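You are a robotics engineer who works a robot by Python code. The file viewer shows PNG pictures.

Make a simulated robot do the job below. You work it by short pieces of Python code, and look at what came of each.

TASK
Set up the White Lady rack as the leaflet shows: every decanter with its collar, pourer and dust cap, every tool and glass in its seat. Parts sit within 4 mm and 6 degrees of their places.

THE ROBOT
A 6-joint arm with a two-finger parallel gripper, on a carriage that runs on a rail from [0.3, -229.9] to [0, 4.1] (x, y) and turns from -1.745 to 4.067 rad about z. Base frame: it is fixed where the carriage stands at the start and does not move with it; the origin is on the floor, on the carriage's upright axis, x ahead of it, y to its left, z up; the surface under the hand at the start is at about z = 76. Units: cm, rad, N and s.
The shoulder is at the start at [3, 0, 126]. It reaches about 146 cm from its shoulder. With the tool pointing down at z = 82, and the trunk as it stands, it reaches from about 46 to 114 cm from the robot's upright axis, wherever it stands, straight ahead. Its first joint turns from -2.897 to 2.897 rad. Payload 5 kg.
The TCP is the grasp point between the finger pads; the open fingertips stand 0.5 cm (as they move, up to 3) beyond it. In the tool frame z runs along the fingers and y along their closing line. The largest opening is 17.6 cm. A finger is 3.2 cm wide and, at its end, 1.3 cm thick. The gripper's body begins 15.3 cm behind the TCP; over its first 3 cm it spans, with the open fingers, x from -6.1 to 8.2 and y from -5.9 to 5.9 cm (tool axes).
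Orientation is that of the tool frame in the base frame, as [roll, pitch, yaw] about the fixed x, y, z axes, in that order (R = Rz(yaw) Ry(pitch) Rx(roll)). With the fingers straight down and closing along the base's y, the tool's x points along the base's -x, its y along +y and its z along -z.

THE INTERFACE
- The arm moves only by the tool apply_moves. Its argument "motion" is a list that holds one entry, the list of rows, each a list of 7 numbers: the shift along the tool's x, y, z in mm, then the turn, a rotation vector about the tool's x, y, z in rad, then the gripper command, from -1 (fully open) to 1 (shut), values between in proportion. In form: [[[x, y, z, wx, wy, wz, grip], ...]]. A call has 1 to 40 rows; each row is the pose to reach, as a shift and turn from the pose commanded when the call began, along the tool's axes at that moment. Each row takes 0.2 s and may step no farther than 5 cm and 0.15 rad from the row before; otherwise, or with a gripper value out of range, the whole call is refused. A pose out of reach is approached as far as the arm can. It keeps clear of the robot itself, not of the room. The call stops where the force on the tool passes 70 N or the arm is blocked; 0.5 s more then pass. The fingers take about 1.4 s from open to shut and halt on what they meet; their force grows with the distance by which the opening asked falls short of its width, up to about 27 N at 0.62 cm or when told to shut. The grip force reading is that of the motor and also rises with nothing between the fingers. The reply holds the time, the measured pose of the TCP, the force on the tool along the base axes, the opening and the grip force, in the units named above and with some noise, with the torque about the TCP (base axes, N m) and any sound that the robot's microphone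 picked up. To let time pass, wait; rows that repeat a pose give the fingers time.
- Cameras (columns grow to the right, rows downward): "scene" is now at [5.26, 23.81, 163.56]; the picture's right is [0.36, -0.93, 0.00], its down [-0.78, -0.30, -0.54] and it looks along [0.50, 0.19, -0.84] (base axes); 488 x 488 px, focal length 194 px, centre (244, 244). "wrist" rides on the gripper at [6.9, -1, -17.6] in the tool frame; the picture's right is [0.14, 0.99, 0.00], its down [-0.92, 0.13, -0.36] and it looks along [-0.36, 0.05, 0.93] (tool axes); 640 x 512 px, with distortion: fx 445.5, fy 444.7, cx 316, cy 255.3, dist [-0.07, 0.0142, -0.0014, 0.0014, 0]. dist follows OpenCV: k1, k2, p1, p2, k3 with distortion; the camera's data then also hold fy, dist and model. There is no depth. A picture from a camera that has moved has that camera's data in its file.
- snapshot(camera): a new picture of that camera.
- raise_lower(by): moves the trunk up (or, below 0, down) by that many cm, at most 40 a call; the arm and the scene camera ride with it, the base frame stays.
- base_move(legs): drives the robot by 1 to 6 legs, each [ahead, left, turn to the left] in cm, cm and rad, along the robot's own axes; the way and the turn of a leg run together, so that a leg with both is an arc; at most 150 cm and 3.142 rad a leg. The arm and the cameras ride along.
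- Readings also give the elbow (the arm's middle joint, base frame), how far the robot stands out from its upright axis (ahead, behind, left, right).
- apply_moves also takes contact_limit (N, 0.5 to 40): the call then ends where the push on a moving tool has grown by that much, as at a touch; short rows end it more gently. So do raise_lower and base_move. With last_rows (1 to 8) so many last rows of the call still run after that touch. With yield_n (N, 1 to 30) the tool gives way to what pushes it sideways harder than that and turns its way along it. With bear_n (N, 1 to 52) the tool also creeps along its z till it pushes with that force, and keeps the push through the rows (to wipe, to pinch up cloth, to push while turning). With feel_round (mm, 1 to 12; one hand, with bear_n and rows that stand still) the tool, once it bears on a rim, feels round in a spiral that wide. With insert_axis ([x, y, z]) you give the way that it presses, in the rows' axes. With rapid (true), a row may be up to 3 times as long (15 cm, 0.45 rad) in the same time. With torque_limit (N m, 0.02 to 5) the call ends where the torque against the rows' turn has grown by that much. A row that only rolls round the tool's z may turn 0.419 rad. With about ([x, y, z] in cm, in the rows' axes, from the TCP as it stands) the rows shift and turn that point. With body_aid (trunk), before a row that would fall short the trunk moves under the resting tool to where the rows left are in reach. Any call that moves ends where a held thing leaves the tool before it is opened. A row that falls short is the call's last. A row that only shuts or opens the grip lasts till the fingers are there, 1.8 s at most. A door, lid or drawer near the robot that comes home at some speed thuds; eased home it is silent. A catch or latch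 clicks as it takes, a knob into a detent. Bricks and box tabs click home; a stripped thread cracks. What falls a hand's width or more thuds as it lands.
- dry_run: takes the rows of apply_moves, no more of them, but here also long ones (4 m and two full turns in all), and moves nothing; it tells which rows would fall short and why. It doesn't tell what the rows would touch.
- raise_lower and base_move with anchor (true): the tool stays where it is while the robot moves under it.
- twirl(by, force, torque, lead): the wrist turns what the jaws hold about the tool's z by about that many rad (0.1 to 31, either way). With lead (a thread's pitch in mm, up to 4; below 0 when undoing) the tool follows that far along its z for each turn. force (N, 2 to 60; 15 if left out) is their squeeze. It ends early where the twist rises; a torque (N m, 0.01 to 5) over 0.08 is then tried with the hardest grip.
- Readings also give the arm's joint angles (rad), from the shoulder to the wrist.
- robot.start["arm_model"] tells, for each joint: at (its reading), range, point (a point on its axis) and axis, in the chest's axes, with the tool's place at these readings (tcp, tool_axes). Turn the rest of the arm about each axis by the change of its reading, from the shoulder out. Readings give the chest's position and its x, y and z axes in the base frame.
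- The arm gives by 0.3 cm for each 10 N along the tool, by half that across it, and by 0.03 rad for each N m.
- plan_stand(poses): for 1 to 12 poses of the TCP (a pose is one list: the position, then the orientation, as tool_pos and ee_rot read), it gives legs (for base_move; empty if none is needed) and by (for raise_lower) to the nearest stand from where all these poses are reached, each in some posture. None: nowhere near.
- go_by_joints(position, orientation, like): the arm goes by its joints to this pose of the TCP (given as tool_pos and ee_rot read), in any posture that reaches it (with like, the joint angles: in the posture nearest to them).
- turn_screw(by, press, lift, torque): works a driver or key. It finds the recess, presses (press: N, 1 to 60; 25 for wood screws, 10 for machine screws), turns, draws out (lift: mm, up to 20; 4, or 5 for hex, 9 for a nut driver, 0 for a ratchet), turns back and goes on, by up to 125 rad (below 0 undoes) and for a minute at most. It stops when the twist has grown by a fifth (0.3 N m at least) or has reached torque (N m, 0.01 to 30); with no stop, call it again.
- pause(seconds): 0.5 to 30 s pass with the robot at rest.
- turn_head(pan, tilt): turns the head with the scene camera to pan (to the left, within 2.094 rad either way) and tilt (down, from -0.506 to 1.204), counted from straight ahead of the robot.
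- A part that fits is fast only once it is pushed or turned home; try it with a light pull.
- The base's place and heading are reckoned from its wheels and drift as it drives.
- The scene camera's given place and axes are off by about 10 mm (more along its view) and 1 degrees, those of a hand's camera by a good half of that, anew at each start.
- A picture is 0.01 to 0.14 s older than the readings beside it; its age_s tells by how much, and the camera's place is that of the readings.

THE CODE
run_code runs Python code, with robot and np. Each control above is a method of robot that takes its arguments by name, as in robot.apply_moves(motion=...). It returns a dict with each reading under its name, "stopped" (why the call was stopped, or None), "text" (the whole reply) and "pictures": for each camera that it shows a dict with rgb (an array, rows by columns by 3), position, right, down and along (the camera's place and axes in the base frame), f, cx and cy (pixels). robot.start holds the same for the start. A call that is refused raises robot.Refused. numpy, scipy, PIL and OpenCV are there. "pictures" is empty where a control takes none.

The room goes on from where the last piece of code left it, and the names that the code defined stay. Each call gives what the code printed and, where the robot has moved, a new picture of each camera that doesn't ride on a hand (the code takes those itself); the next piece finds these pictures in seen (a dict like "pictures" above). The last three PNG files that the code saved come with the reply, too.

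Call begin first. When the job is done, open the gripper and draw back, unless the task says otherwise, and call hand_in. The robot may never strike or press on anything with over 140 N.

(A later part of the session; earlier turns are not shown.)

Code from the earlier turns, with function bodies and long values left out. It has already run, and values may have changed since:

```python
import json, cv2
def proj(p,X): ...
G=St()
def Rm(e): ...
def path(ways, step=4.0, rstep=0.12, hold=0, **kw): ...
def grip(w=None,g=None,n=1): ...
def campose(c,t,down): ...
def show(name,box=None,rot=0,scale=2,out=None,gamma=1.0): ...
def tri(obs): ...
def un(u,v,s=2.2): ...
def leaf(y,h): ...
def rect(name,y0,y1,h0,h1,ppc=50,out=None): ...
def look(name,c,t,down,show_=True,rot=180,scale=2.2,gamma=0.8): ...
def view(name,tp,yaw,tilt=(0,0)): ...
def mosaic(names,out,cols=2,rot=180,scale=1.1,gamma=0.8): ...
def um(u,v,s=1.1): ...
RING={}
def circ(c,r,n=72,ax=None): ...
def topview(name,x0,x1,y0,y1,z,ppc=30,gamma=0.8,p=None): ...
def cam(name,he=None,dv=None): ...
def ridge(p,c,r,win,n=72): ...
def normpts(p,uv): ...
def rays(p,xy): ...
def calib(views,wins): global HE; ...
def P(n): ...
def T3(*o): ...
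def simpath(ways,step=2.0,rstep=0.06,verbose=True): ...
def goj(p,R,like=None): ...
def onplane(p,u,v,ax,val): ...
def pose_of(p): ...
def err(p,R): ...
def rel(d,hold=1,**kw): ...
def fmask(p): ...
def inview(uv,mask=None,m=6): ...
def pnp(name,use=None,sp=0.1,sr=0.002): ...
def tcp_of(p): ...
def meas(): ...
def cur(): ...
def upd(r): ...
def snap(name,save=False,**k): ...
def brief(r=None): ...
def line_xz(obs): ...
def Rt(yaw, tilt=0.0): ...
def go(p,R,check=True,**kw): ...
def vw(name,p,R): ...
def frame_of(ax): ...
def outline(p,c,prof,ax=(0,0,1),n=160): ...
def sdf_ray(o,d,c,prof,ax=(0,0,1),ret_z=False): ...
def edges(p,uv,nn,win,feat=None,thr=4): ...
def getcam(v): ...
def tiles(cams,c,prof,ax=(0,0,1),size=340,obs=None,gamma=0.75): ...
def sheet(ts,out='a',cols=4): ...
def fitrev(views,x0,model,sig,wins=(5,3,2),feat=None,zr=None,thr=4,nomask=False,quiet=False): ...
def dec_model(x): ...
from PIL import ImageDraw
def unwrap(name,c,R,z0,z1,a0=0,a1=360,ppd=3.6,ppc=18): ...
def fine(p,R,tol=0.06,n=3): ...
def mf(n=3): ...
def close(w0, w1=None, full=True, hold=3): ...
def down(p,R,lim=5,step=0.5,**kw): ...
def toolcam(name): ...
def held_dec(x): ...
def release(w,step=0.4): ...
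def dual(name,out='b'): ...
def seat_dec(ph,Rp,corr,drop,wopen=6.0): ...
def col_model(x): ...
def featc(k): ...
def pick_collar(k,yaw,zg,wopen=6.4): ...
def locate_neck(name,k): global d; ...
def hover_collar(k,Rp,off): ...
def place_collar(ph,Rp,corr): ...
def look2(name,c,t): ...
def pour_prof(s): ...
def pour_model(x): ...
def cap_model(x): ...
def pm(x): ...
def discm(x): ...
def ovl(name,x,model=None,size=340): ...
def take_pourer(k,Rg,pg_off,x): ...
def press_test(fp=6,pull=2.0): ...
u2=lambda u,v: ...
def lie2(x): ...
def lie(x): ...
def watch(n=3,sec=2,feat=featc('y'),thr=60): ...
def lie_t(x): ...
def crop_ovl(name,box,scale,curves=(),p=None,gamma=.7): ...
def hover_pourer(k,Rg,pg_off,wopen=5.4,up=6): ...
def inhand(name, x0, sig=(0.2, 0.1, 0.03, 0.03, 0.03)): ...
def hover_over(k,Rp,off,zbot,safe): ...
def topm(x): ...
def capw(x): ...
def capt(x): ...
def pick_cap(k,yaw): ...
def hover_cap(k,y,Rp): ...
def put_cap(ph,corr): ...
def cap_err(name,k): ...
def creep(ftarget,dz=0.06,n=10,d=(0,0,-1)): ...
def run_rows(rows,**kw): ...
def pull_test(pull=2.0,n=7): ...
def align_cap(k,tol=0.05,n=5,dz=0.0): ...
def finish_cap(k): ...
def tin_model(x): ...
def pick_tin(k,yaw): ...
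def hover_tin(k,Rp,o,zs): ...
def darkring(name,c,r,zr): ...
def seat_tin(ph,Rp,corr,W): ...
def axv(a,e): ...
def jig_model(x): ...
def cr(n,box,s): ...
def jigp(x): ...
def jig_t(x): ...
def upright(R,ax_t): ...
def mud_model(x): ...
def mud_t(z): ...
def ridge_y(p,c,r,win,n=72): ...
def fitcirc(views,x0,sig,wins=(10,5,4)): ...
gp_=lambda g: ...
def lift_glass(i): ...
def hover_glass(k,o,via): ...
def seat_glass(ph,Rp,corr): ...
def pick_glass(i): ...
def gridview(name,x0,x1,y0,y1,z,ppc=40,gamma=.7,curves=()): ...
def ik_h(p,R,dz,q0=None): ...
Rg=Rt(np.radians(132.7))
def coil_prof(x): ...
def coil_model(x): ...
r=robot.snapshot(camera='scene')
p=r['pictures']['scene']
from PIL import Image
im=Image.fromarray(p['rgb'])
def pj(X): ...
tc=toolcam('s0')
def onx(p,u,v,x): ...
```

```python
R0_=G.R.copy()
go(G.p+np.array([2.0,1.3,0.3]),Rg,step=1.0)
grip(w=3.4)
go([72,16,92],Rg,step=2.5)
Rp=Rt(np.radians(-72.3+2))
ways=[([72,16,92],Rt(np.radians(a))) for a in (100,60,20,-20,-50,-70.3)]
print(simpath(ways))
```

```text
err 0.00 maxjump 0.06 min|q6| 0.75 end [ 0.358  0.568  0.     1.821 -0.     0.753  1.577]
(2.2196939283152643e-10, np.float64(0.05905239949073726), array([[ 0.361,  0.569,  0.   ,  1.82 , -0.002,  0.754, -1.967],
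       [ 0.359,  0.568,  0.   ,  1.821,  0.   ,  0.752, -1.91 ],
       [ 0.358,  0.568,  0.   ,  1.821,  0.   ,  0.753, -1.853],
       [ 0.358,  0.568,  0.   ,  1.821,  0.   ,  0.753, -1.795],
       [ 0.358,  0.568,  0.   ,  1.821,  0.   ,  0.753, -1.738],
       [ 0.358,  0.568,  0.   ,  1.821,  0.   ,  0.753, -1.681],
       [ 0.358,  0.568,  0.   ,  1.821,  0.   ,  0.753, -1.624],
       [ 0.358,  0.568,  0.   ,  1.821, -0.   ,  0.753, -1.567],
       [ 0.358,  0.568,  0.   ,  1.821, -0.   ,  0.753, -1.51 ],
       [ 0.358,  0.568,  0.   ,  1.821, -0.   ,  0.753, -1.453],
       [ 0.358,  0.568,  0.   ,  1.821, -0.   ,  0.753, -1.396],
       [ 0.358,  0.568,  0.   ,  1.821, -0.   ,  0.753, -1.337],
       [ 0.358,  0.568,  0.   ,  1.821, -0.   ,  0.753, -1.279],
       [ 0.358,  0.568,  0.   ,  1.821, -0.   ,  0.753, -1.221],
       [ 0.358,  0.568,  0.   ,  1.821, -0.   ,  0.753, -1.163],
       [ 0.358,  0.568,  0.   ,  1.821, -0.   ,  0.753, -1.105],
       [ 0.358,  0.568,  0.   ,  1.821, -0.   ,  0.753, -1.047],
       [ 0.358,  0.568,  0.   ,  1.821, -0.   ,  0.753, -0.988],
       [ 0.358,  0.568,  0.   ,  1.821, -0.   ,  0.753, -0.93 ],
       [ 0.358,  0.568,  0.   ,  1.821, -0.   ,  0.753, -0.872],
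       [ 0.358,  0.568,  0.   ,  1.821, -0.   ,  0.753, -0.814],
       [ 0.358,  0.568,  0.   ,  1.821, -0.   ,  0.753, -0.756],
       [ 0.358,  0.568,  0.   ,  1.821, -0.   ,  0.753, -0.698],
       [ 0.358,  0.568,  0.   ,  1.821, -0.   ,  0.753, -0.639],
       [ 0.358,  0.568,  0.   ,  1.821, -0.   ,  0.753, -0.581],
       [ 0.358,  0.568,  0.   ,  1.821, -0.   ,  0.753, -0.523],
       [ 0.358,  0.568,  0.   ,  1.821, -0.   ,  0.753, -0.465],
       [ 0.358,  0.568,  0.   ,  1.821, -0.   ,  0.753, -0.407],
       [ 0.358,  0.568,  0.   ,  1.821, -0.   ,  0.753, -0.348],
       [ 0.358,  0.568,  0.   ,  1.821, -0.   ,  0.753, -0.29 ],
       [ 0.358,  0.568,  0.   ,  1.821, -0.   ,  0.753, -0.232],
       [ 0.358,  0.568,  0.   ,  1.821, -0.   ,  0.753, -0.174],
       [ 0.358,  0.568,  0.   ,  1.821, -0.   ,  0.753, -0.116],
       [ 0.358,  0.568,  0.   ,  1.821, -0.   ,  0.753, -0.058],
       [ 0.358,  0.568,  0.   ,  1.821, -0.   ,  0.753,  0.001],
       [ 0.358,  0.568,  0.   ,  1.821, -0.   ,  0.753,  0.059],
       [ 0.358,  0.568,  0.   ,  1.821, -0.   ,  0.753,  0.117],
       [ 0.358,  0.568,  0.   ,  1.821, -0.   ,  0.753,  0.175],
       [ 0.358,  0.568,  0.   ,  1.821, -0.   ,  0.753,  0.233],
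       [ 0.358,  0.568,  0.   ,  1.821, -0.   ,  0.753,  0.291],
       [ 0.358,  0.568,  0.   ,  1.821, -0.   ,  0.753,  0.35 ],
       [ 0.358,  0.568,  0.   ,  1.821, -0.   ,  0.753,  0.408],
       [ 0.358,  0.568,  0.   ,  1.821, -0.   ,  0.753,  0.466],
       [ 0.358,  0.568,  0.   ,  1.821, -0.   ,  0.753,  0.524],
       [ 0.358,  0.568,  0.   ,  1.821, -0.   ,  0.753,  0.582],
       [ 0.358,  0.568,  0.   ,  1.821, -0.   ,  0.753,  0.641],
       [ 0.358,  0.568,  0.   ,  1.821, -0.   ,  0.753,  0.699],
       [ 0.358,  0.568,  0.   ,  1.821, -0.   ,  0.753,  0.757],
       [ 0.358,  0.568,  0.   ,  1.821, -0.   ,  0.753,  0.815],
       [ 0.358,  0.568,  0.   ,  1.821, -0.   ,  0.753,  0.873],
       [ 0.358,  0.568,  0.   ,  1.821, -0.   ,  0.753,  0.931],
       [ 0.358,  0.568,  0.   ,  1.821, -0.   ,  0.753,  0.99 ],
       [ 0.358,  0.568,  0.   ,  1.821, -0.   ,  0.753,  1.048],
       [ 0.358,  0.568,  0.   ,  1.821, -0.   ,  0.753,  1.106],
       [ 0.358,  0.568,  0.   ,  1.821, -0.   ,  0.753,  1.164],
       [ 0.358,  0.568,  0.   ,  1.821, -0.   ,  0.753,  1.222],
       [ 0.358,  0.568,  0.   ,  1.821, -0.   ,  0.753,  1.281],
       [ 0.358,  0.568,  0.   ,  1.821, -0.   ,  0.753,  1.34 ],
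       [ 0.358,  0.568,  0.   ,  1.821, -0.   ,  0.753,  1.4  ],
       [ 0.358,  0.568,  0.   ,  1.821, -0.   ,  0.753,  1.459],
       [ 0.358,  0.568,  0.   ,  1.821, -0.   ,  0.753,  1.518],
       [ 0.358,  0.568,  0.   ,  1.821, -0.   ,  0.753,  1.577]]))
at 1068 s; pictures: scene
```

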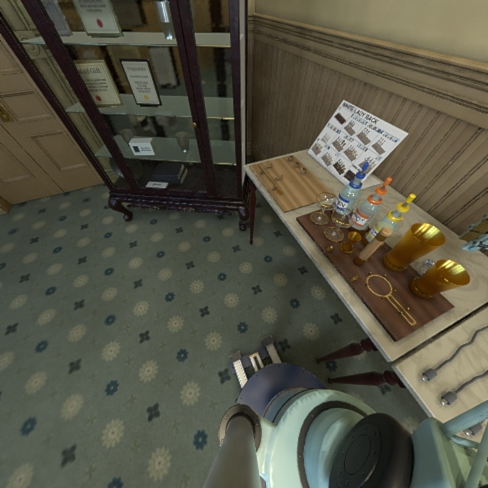

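```python
path([([72,16,92],Rt(np.radians(a))) for a in (100,60,20)],hold=1,rstep=0.13)
path([([72,16,92],Rt(np.radians(a))) for a in (-20,-50,-72.3)],hold=1,rstep=0.13)
Rp=Rt(np.radians(-72.3))
vw('s1',[70.1,15.5,86],Rp)
vw('s2',[71.5,12.0,84],Rp)
mosaic(['s1','s2'],'mm.png',rot=0,scale=1.3)
brief()
```

```text
s1 [70.06 15.55 86.05] [ 0.36  0.61  0.    1.9  -0.    0.63  1.62]
s2 [71.54 12.   83.97] [0.41 0.64 0.   1.91 0.   0.59 1.56]
t 1076.7 p [71.54 12.   83.97] F [-0.7, 0.4, 0.0] T [-0.01, -0.02, -0.01] w 3.38 gf 0.1 q [0.41, 0.64, 0.0, 1.91, 0.0, 0.59, 1.56] 
   > mean force: [0.45, -1.16, -0.36]
at 1077 s; pictures: scene, mm.png.png
```

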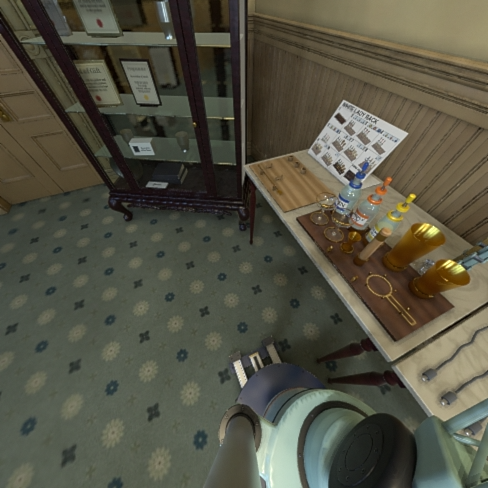

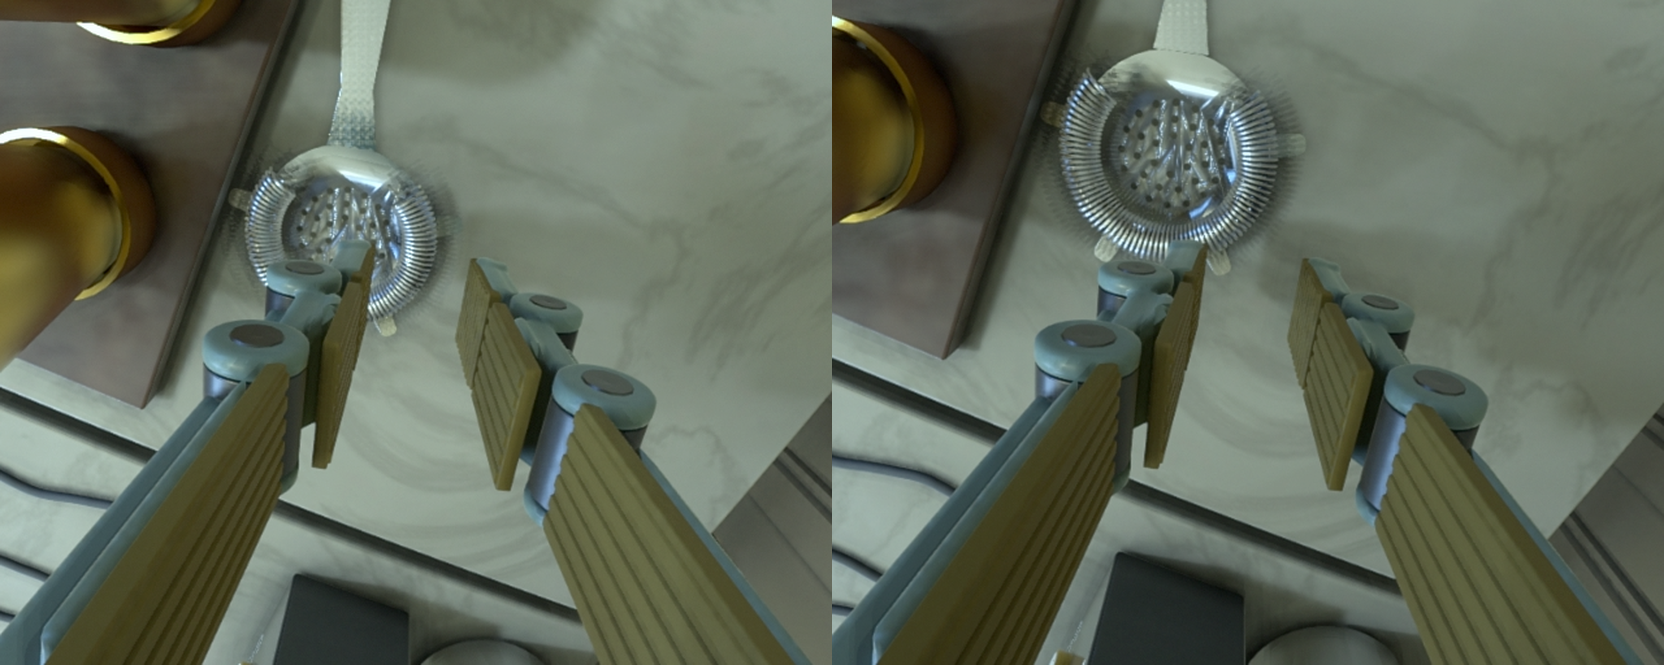

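```python
C=np.array([66.87,14.5])
def stcurves(C,az,z,zc):
    a=np.radians(az);u=np.array([np.cos(a),np.sin(a),0]);v=np.array([-np.sin(a),np.cos(a),0]);c=np.array([*C,z])
    return [circ(c,3.9,36),[c+u*t for t in np.arange(0,14.5,1.0)]]
rows=[]
for z in (76.35,77.3):
    rows.append(np.hstack([gridview(n,60.5,73.5,8,21,z,42,0.8,curves=stcurves(C,107.7,z,0)) for n in ('s0','s2','t4')]))
Image.fromarray(np.vstack(rows)).save('a.png')
```

```text
at 1077 s; pictures: a.png
```

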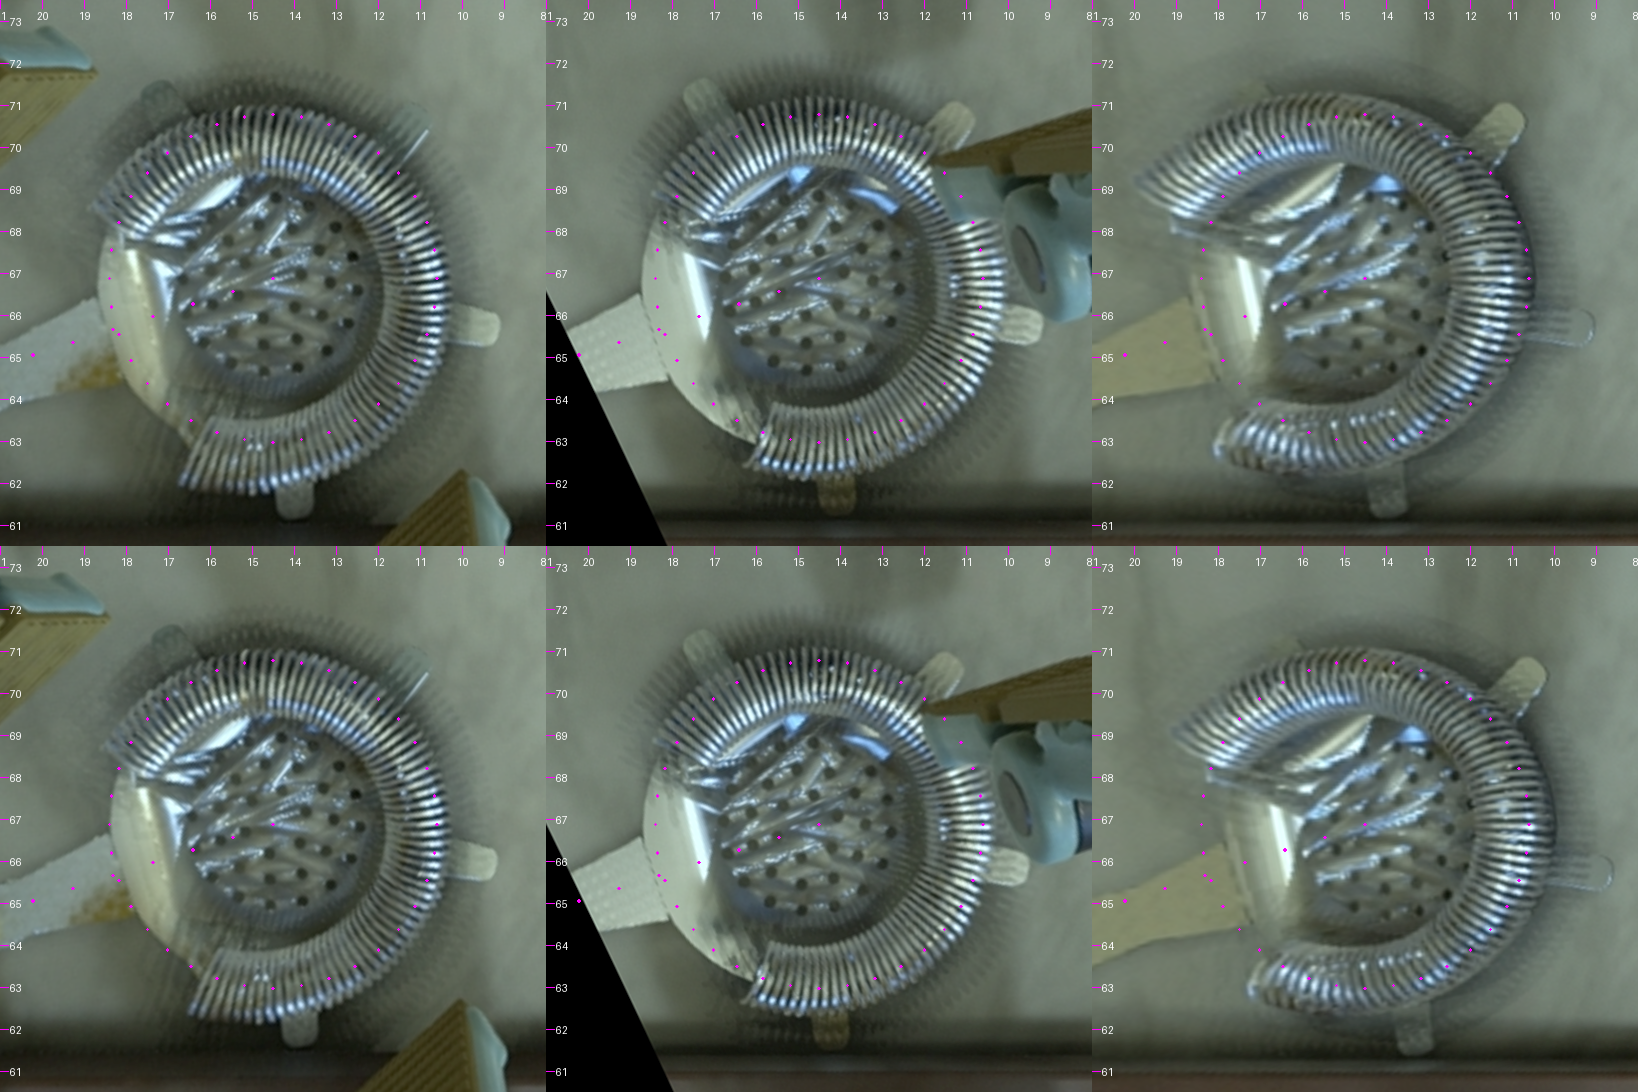

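```python
C=np.array([66.72,14.55]);AZ=107.8
def torus_sil(p,C,az,zc,Rr,r,t0=50):
    out=[]
    for th in np.arange(t0,360-t0+0.1,5):
        a=np.radians(az+th);c=np.array([C[0]+Rr*np.cos(a),C[1]+Rr*np.sin(a),zc]);t=np.array([-np.sin(a),np.cos(a),0])
        v=c-p['position'];n=np.cross(t,v);n/=np.linalg.norm(n)
        out+= [c+r*n,c-r*n]
    return np.array(out)
def tview(n,zc,Rr,r,sz=520):
    p=P(n);S=torus_sil(p,C,AZ,zc,Rr,r);uv=proj(p,S);c=(uv.min(0)+uv.max(0))/2;h=(uv.max(0)-uv.min(0)).max()/2+14
    box=[int(c[0]-h),int(c[1]-h),int(c[0]-h)+int(2*h),int(c[1]-h)+int(2*h)]
    im=Image.fromarray(G.pics[n]['rgb']).crop(box).resize((sz,sz),Image.LANCZOS);k=sz/int(2*h)
    im=Image.fromarray((255*(np.array(im)/255.)**0.75).astype(np.uint8));d=ImageDraw.Draw(im)
    for u,v in uv:
        u=(u+.5-box[0])*k;v=(v+.5-box[1])*k;d.ellipse([u-1.2,v-1.2,u+1.2,v+1.2],fill=(255,0,0))
    return np.array(im)
T=[tview(n,77.55,3.5,0.72) for n in ('s0','s2','t3','t4','w1','w2')]
Image.fromarray(np.vstack([np.hstack(T[:3]),np.hstack(T[3:])])).save('a.png')
```

```text
at 1077 s; pictures: a.png
```

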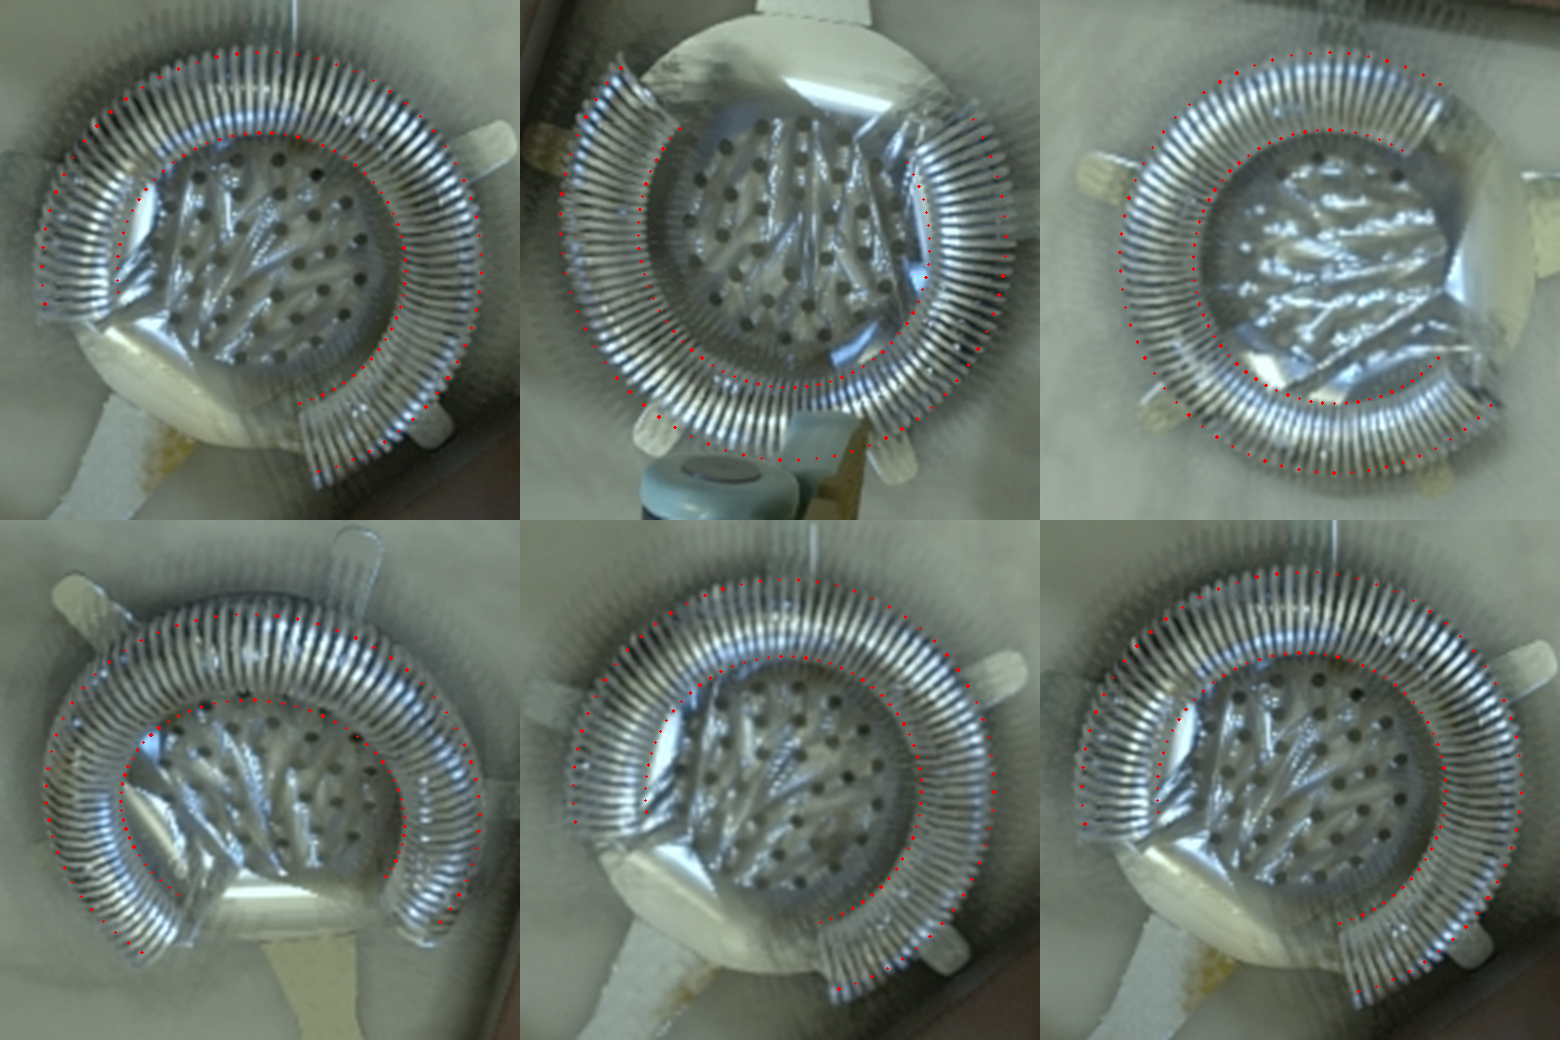

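```python
C=np.array([66.78,14.54]);a=np.radians(20.8)
Rp=Rt(a-np.pi/2);pp=np.array([*(C+3.25*np.array([np.cos(a),np.sin(a)])),79.55])
go(pp+[0,0,3.0],Rp,step=1.5);fine(pp+[0,0,3.0],Rp)
print(mf())
r=down(pp,Rp,lim=4,step=0.4);brief()
print(mf(),G.p)
snap('s3');show('s3',box=(120,40,480,330),scale=3,gamma=0.8)
```

```text
[-0.12 -0.33  0.11]
t 1081.1 p [69.83 15.82 79.58] F [0.1, -0.3, 0.0] T [-0.01, -0.02, 0.0] w 3.38 gf 0.0 q [0.35, 0.69, 0.0, 1.93, 0.0, 0.52, 1.57] 
[0.21 0.18 0.09] [69.83  15.816 79.583]
at 1082 s; pictures: scene, s3.png
```

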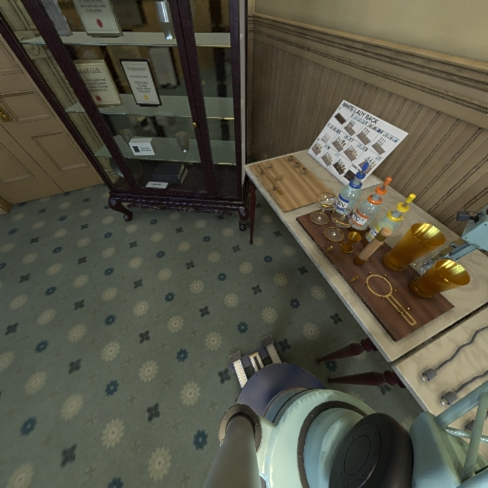

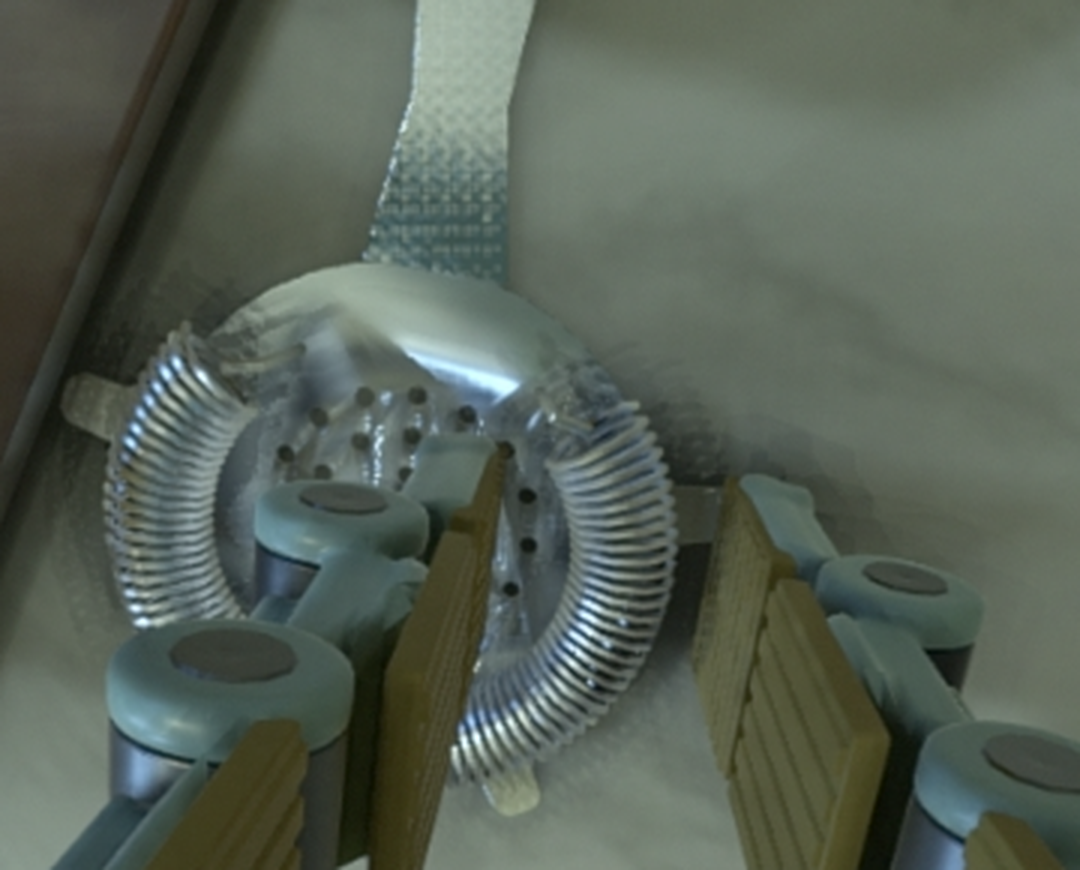

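```python
fine(pp,Rp)
for w in (2.6,2.1,1.6):
    grip(w=w,n=3);print(w,G.last['grip_width'],G.last['grip_force'],G.last.get('mean force'))
snap('s4');show('s4',box=(120,40,480,330),scale=3,gamma=0.8)
```

```text
2.6 2.58 0.0 [0.12, 0.13, 0.19]
2.1 2.19 1.6 [0.28, 0.01, -0.13]
1.6 2.11 15.0 [0.69, 0.41, 0.11]
at 1086 s; pictures: scene, s4.png
```

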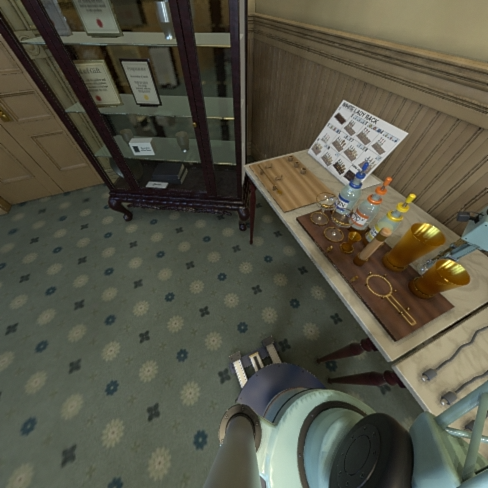

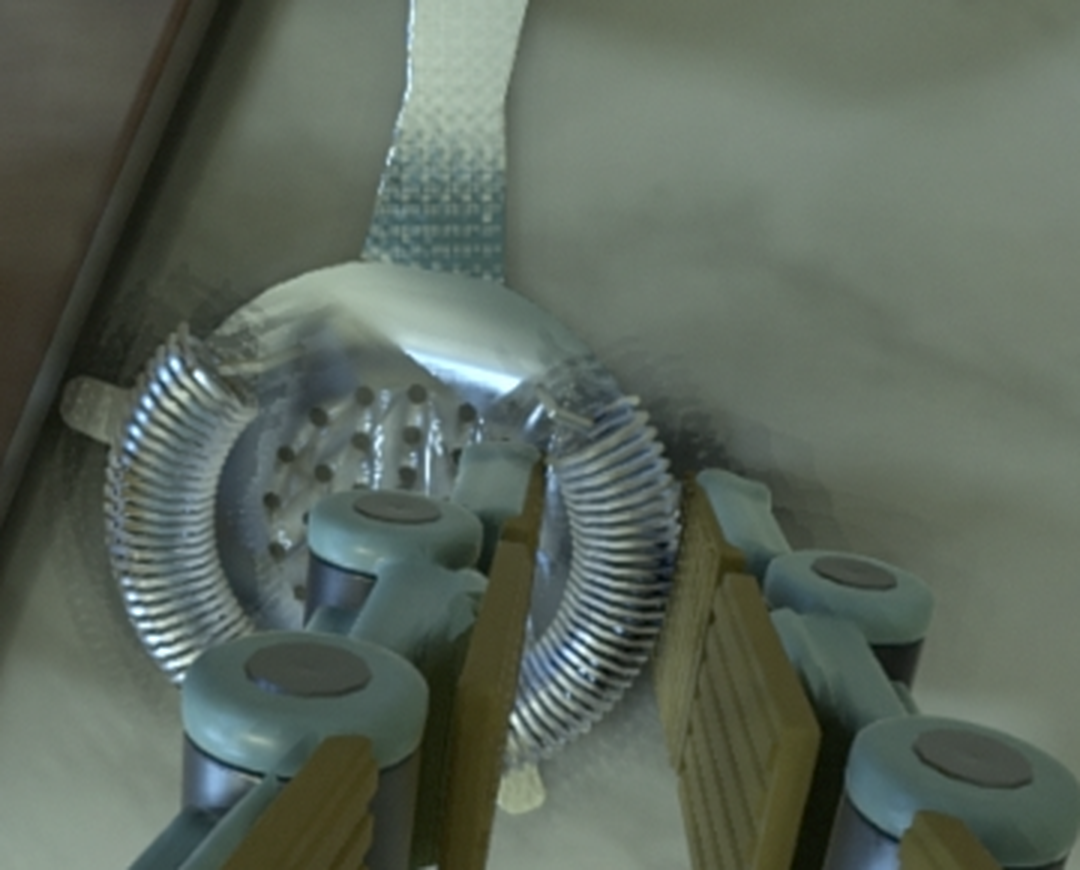

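```python
pg=G.p.copy();Rgp=G.R.copy()
go(pp+[0.3,0,0.4],Rp,step=0.15,check=False)
go(pp+[0.6,0,1.2],Rp,step=0.25,check=False)
print(mf(4),G.last['grip_width'],G.last['grip_force'])
snap('s5')
def ana(n1,n2,box,sc=3,out='a.png'):
    g=lambda n:np.array(Image.fromarray(G.pics[n]['rgb']).convert('L').crop(box).resize(((box[2]-box[0])*sc,(box[3]-box[1])*sc),Image.LANCZOS))
    a,b=g(n1),g(n2);f=lambda x:(255*(x/255.)**0.7).astype(np.uint8)
    Image.fromarray(np.dstack([f(a),f(b),f(b)])).save(out)
ana('s4','s5',(120,0,480,330))
```

```text
[-0.31  0.18 -0.56] 2.11 15.3
at 1089 s; pictures: scene, a.png
```

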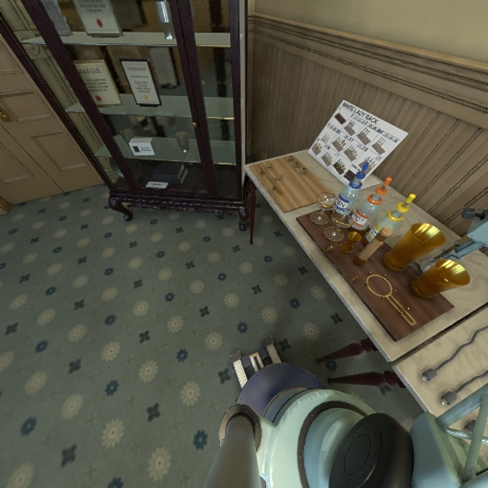

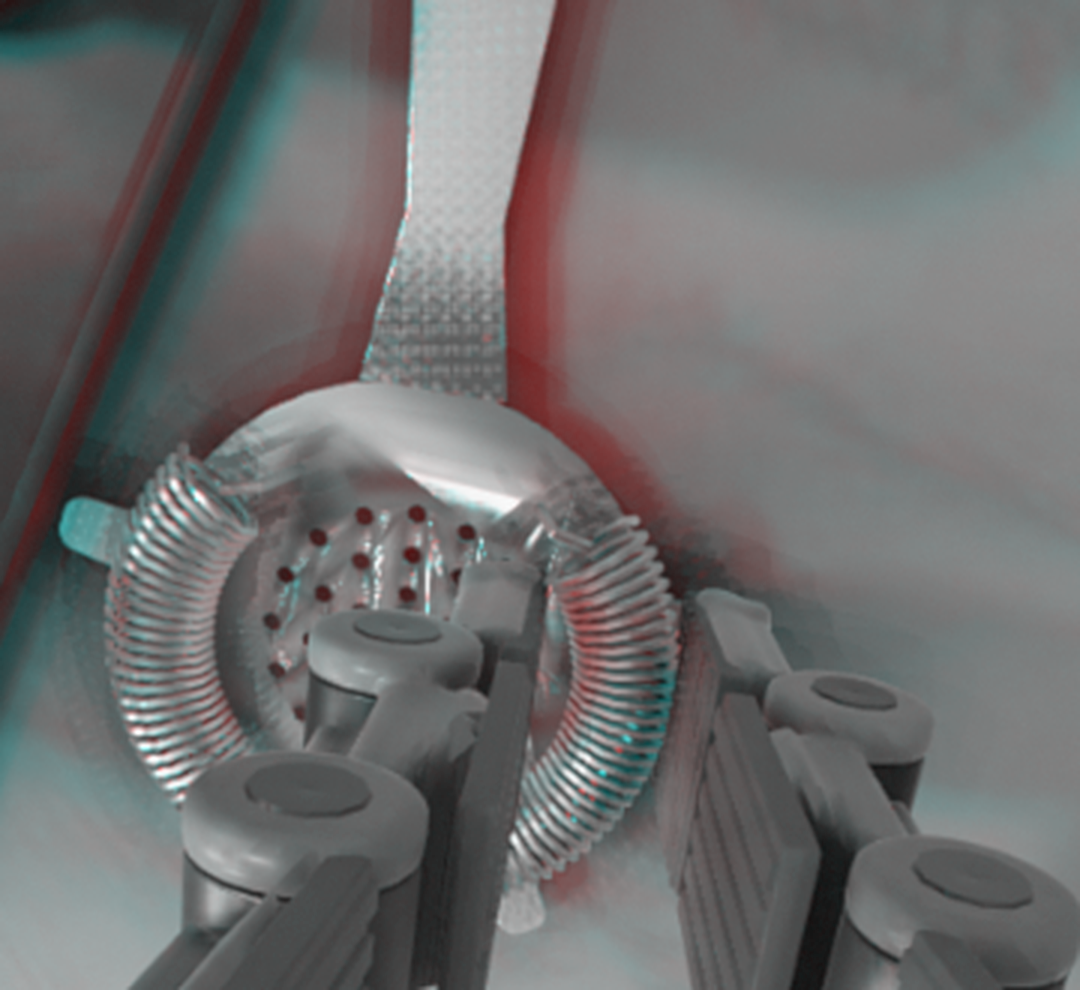

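```python
def toolview(n,zt,x0=-7,x1=13,y0=-10,y1=4,ppc=55,gamma=0.7,pts=()):
    tc=toolcam(n);X,Y=np.meshgrid(np.arange(x1,x0,-1/ppc),np.arange(y0,y1,1/ppc),indexing='ij')
    uv=proj(tc,np.stack([X.ravel(),Y.ravel(),np.full(X.size,zt)],1)).astype(np.float32)
    im=cv2.remap(G.pics[n]['rgb'],uv[:,0].reshape(X.shape),uv[:,1].reshape(X.shape),cv2.INTER_CUBIC)
    im=Image.fromarray((255*(im/255.)**gamma).astype(np.uint8));d=ImageDraw.Draw(im)
    for x in range(int(np.ceil(x0)),int(x1)+1): d.line([(0,(x1-x)*ppc),(8,(x1-x)*ppc)],fill=(255,0,255));d.text((10,(x1-x)*ppc-5),str(x))
    for y in range(int(np.ceil(y0)),int(y1)+1): d.line([((y-y0)*ppc,0),((y-y0)*ppc,8)],fill=(255,0,255));d.text(((y-y0)*ppc-5,10),str(y))
    for q in pts:
        u,v=(q[1]-y0)*ppc,(x1-q[0])*ppc;d.ellipse([u-1.5,v-1.5,u+1.5,v+1.5],fill=(255,0,0))
    return im
ct=Rp.T@(np.array([66.72,14.55,76.3])-pp);ut=Rp.T@np.array([np.cos(np.radians(107.8)),np.sin(np.radians(107.8)),0]);print(ct,ut,pg)
def stpts(ct,ang):
    u=lambda t:np.array([np.cos(ang+np.radians(t)),np.sin(ang+np.radians(t)),0])
    return [ct+4.15*u(t) for t in range(-50,51,10)]+[ct+u(0)*t for t in range(0,15)]+[ct+u(t)*5.5 for t in(78,-78,150,-150)]
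toolview('s5',3.25,pts=stpts(ct,np.arctan2(ut[1],ut[0]))).save('a.png')
yawS=np.radians(-69.2+162.2)
ways=[([72,15,90],Rp),([72,14,102],Rp)]+[([72,14,102],Rt(np.radians(t))) for t in(-30,10,50,93)]+[([55,12,102],Rt(yawS)),([40.6,15.5,102],Rt(yawS)),([40.6,17.6,90],Rt(yawS)),([40.6,17.6,81],Rt(yawS))]
e=simpath(ways)
```

```text
[ 0.031 -3.303  3.25 ] [0.999 0.052 0.   ] [69.781 15.725 79.574]
err 0.00 maxjump 0.06 min|q6| 0.18 end [ 0.093  0.479  0.     2.481  0.     0.182 -1.009]
at 1089 s; pictures: a.png
```

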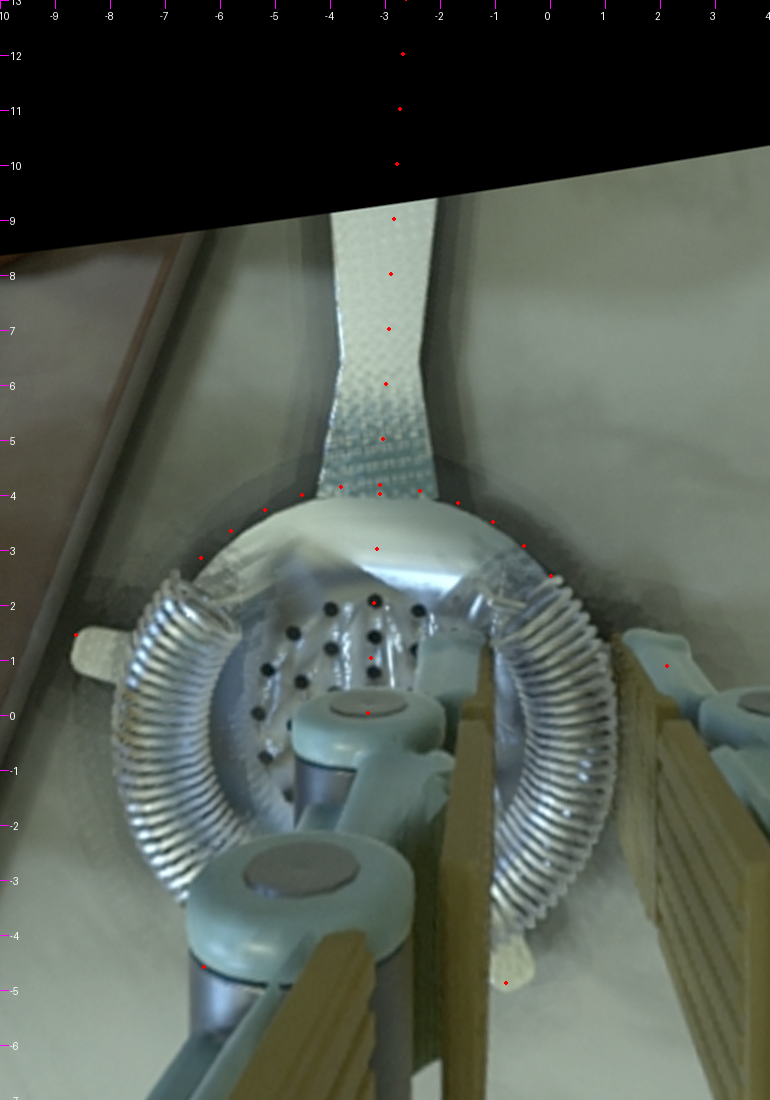

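```python
ct=np.array([-0.02,-3.23,3.25]);yawS=np.radians(91.3);Rs=Rt(yawS)
path([([72,15,86],Rp),([73,13,102],Rp)],step=1.5,hold=1)
print(G.last['stopped'],G.last['grip_width'],G.p)
path([([73,13,102],Rt(np.radians(t))) for t in(-30,10,50,91.3)],rstep=0.08,hold=1)
print(G.last['stopped'],G.last['grip_width'],G.p)
path([([55,12,102],Rs),([40.6,15.5,102],Rs),([40.6,17.0,96],Rs)],step=1.5,hold=2)
brief()
snap('s6');show('s6',scale=1.6,gamma=0.8)
```

```text
None 2.11 [ 72.959  12.975 101.97 ]
None 2.11 [ 73.069  13.009 101.999]
t 1106.2 p [40.52 16.99 95.96] F [0.5, -0.4, -0.7] T [0.02, -0.02, 0.02] w 2.11 gf 15.4 q [0.11, 0.21, 0.0, 2.38, -0.0, 0.55, -0.98] 
   > mean force: [0.6, 0.02, -1.49]
at 1106 s; pictures: scene, s6.png
```

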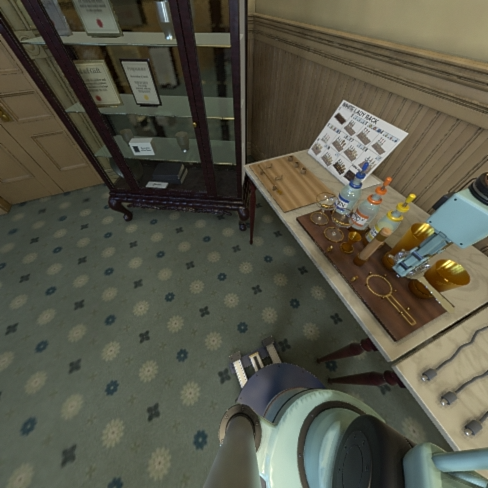

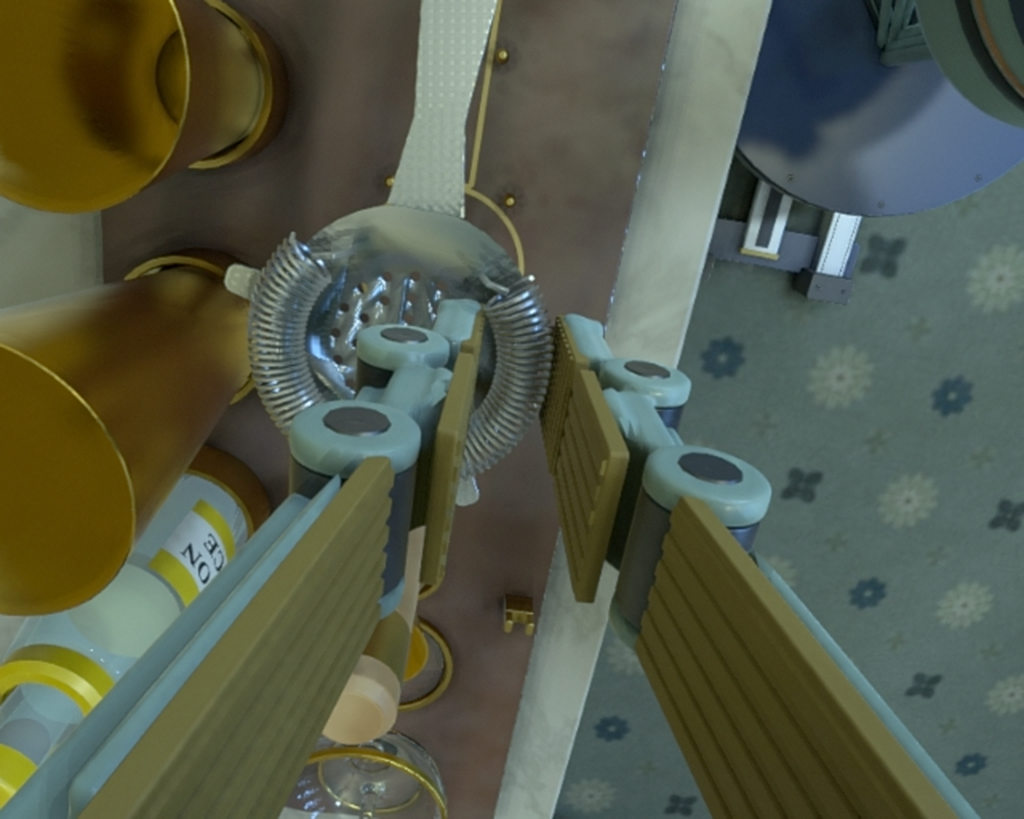

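```python
ps=np.array([40.625,17.64,81.1])
go(ps+[0,0,2.2],Rs,step=1.2,hold=2);fine(ps+[0,0,2.2],Rs);brief()
snap('s7')
ST=RING['ST']
pins=[np.array([ST[0]+4.8*np.cos(np.radians(270+t)),ST[1]+4.8*np.sin(np.radians(270+t)),78.9]) for t in(37,-37,115,-115,180)]+[np.array([43.85+s*1.45,7.7,78.9]) for s in(1,-1)]
cv=[circ(q,0.28,10) for q in pins]+[circ(ST[:3],ST[3],60)]+[circ(RING[k][:3],RING[k][3],60) for k in('T1','T2')]
im=crop_ovl('s7',(0,0,480,384),3,curves=cv)
print(type(im))
(im if isinstance(im,Image.Image) else Image.fromarray(im)).save('a.png')
```

```text
t 1110.3 p [40.62 17.64 83.3 ] F [-0.4, -0.7, -0.8] T [0.0, 0.02, -0.03] w 2.11 gf 15.1 q [0.1, 0.44, 0.0, 2.47, -0.01, 0.24, -0.98] 
<class 'numpy.ndarray'>
at 1110 s; pictures: scene, a.png
```

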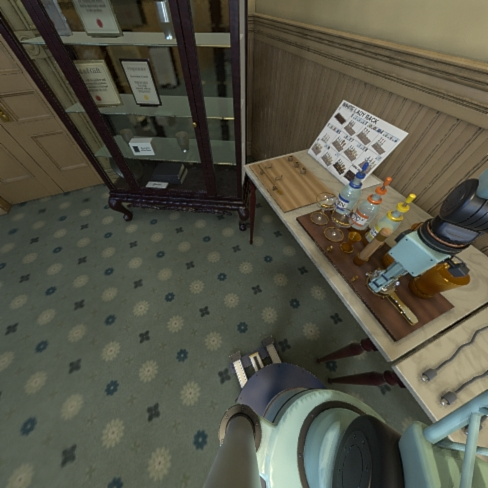

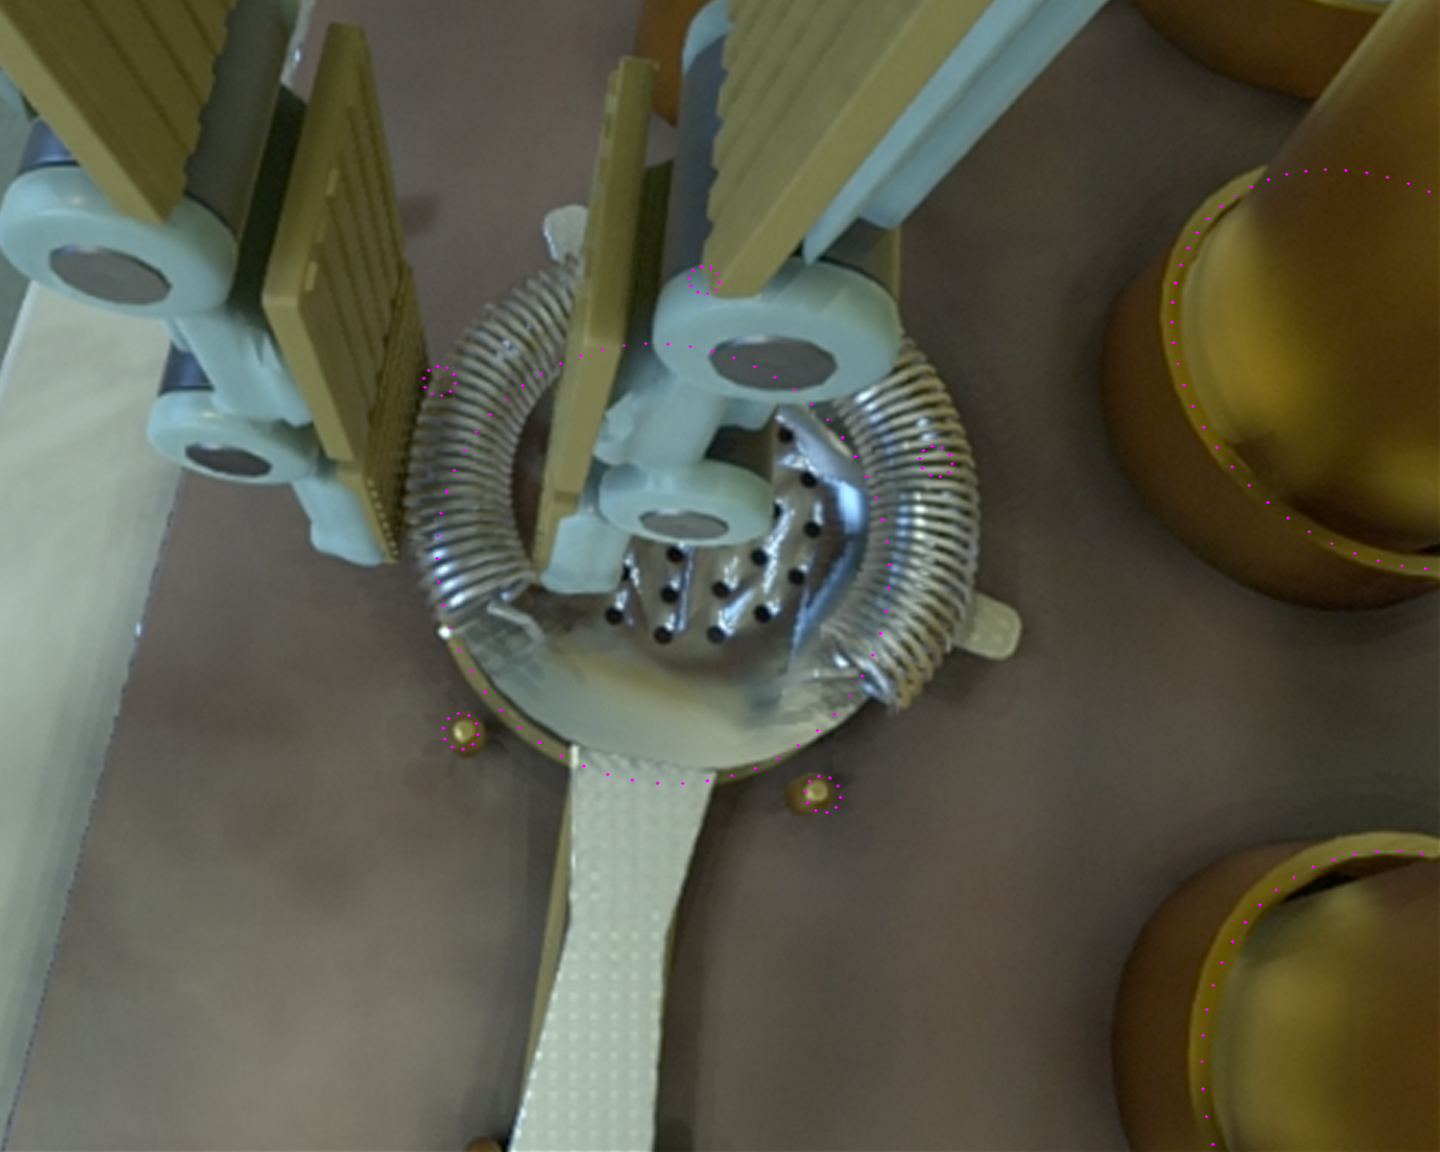

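```python
ps=np.array([40.60,17.63,81.1])
go(ps+[0,0,1.5],Rs,step=0.5,hold=2,check=False)
f0=mf(4);print(f0)
r=down(ps+[0,0,0.8],Rs,lim=2.5,step=0.2);print(r['stopped'],G.p,mf(4))
snap('s8')
ana('s7','s8',(120,0,480,330),out='b.png')
Image.fromarray(crop_ovl('s8',(100,0,480,330),3.5,curves=cv)).save('a.png')
```

```text
[ 1.26  0.15 -0.38]
None [40.6   17.622 81.892] [ 0.88 -0.22 -0.52]
at 1114 s; pictures: scene, b.png, a.png
```

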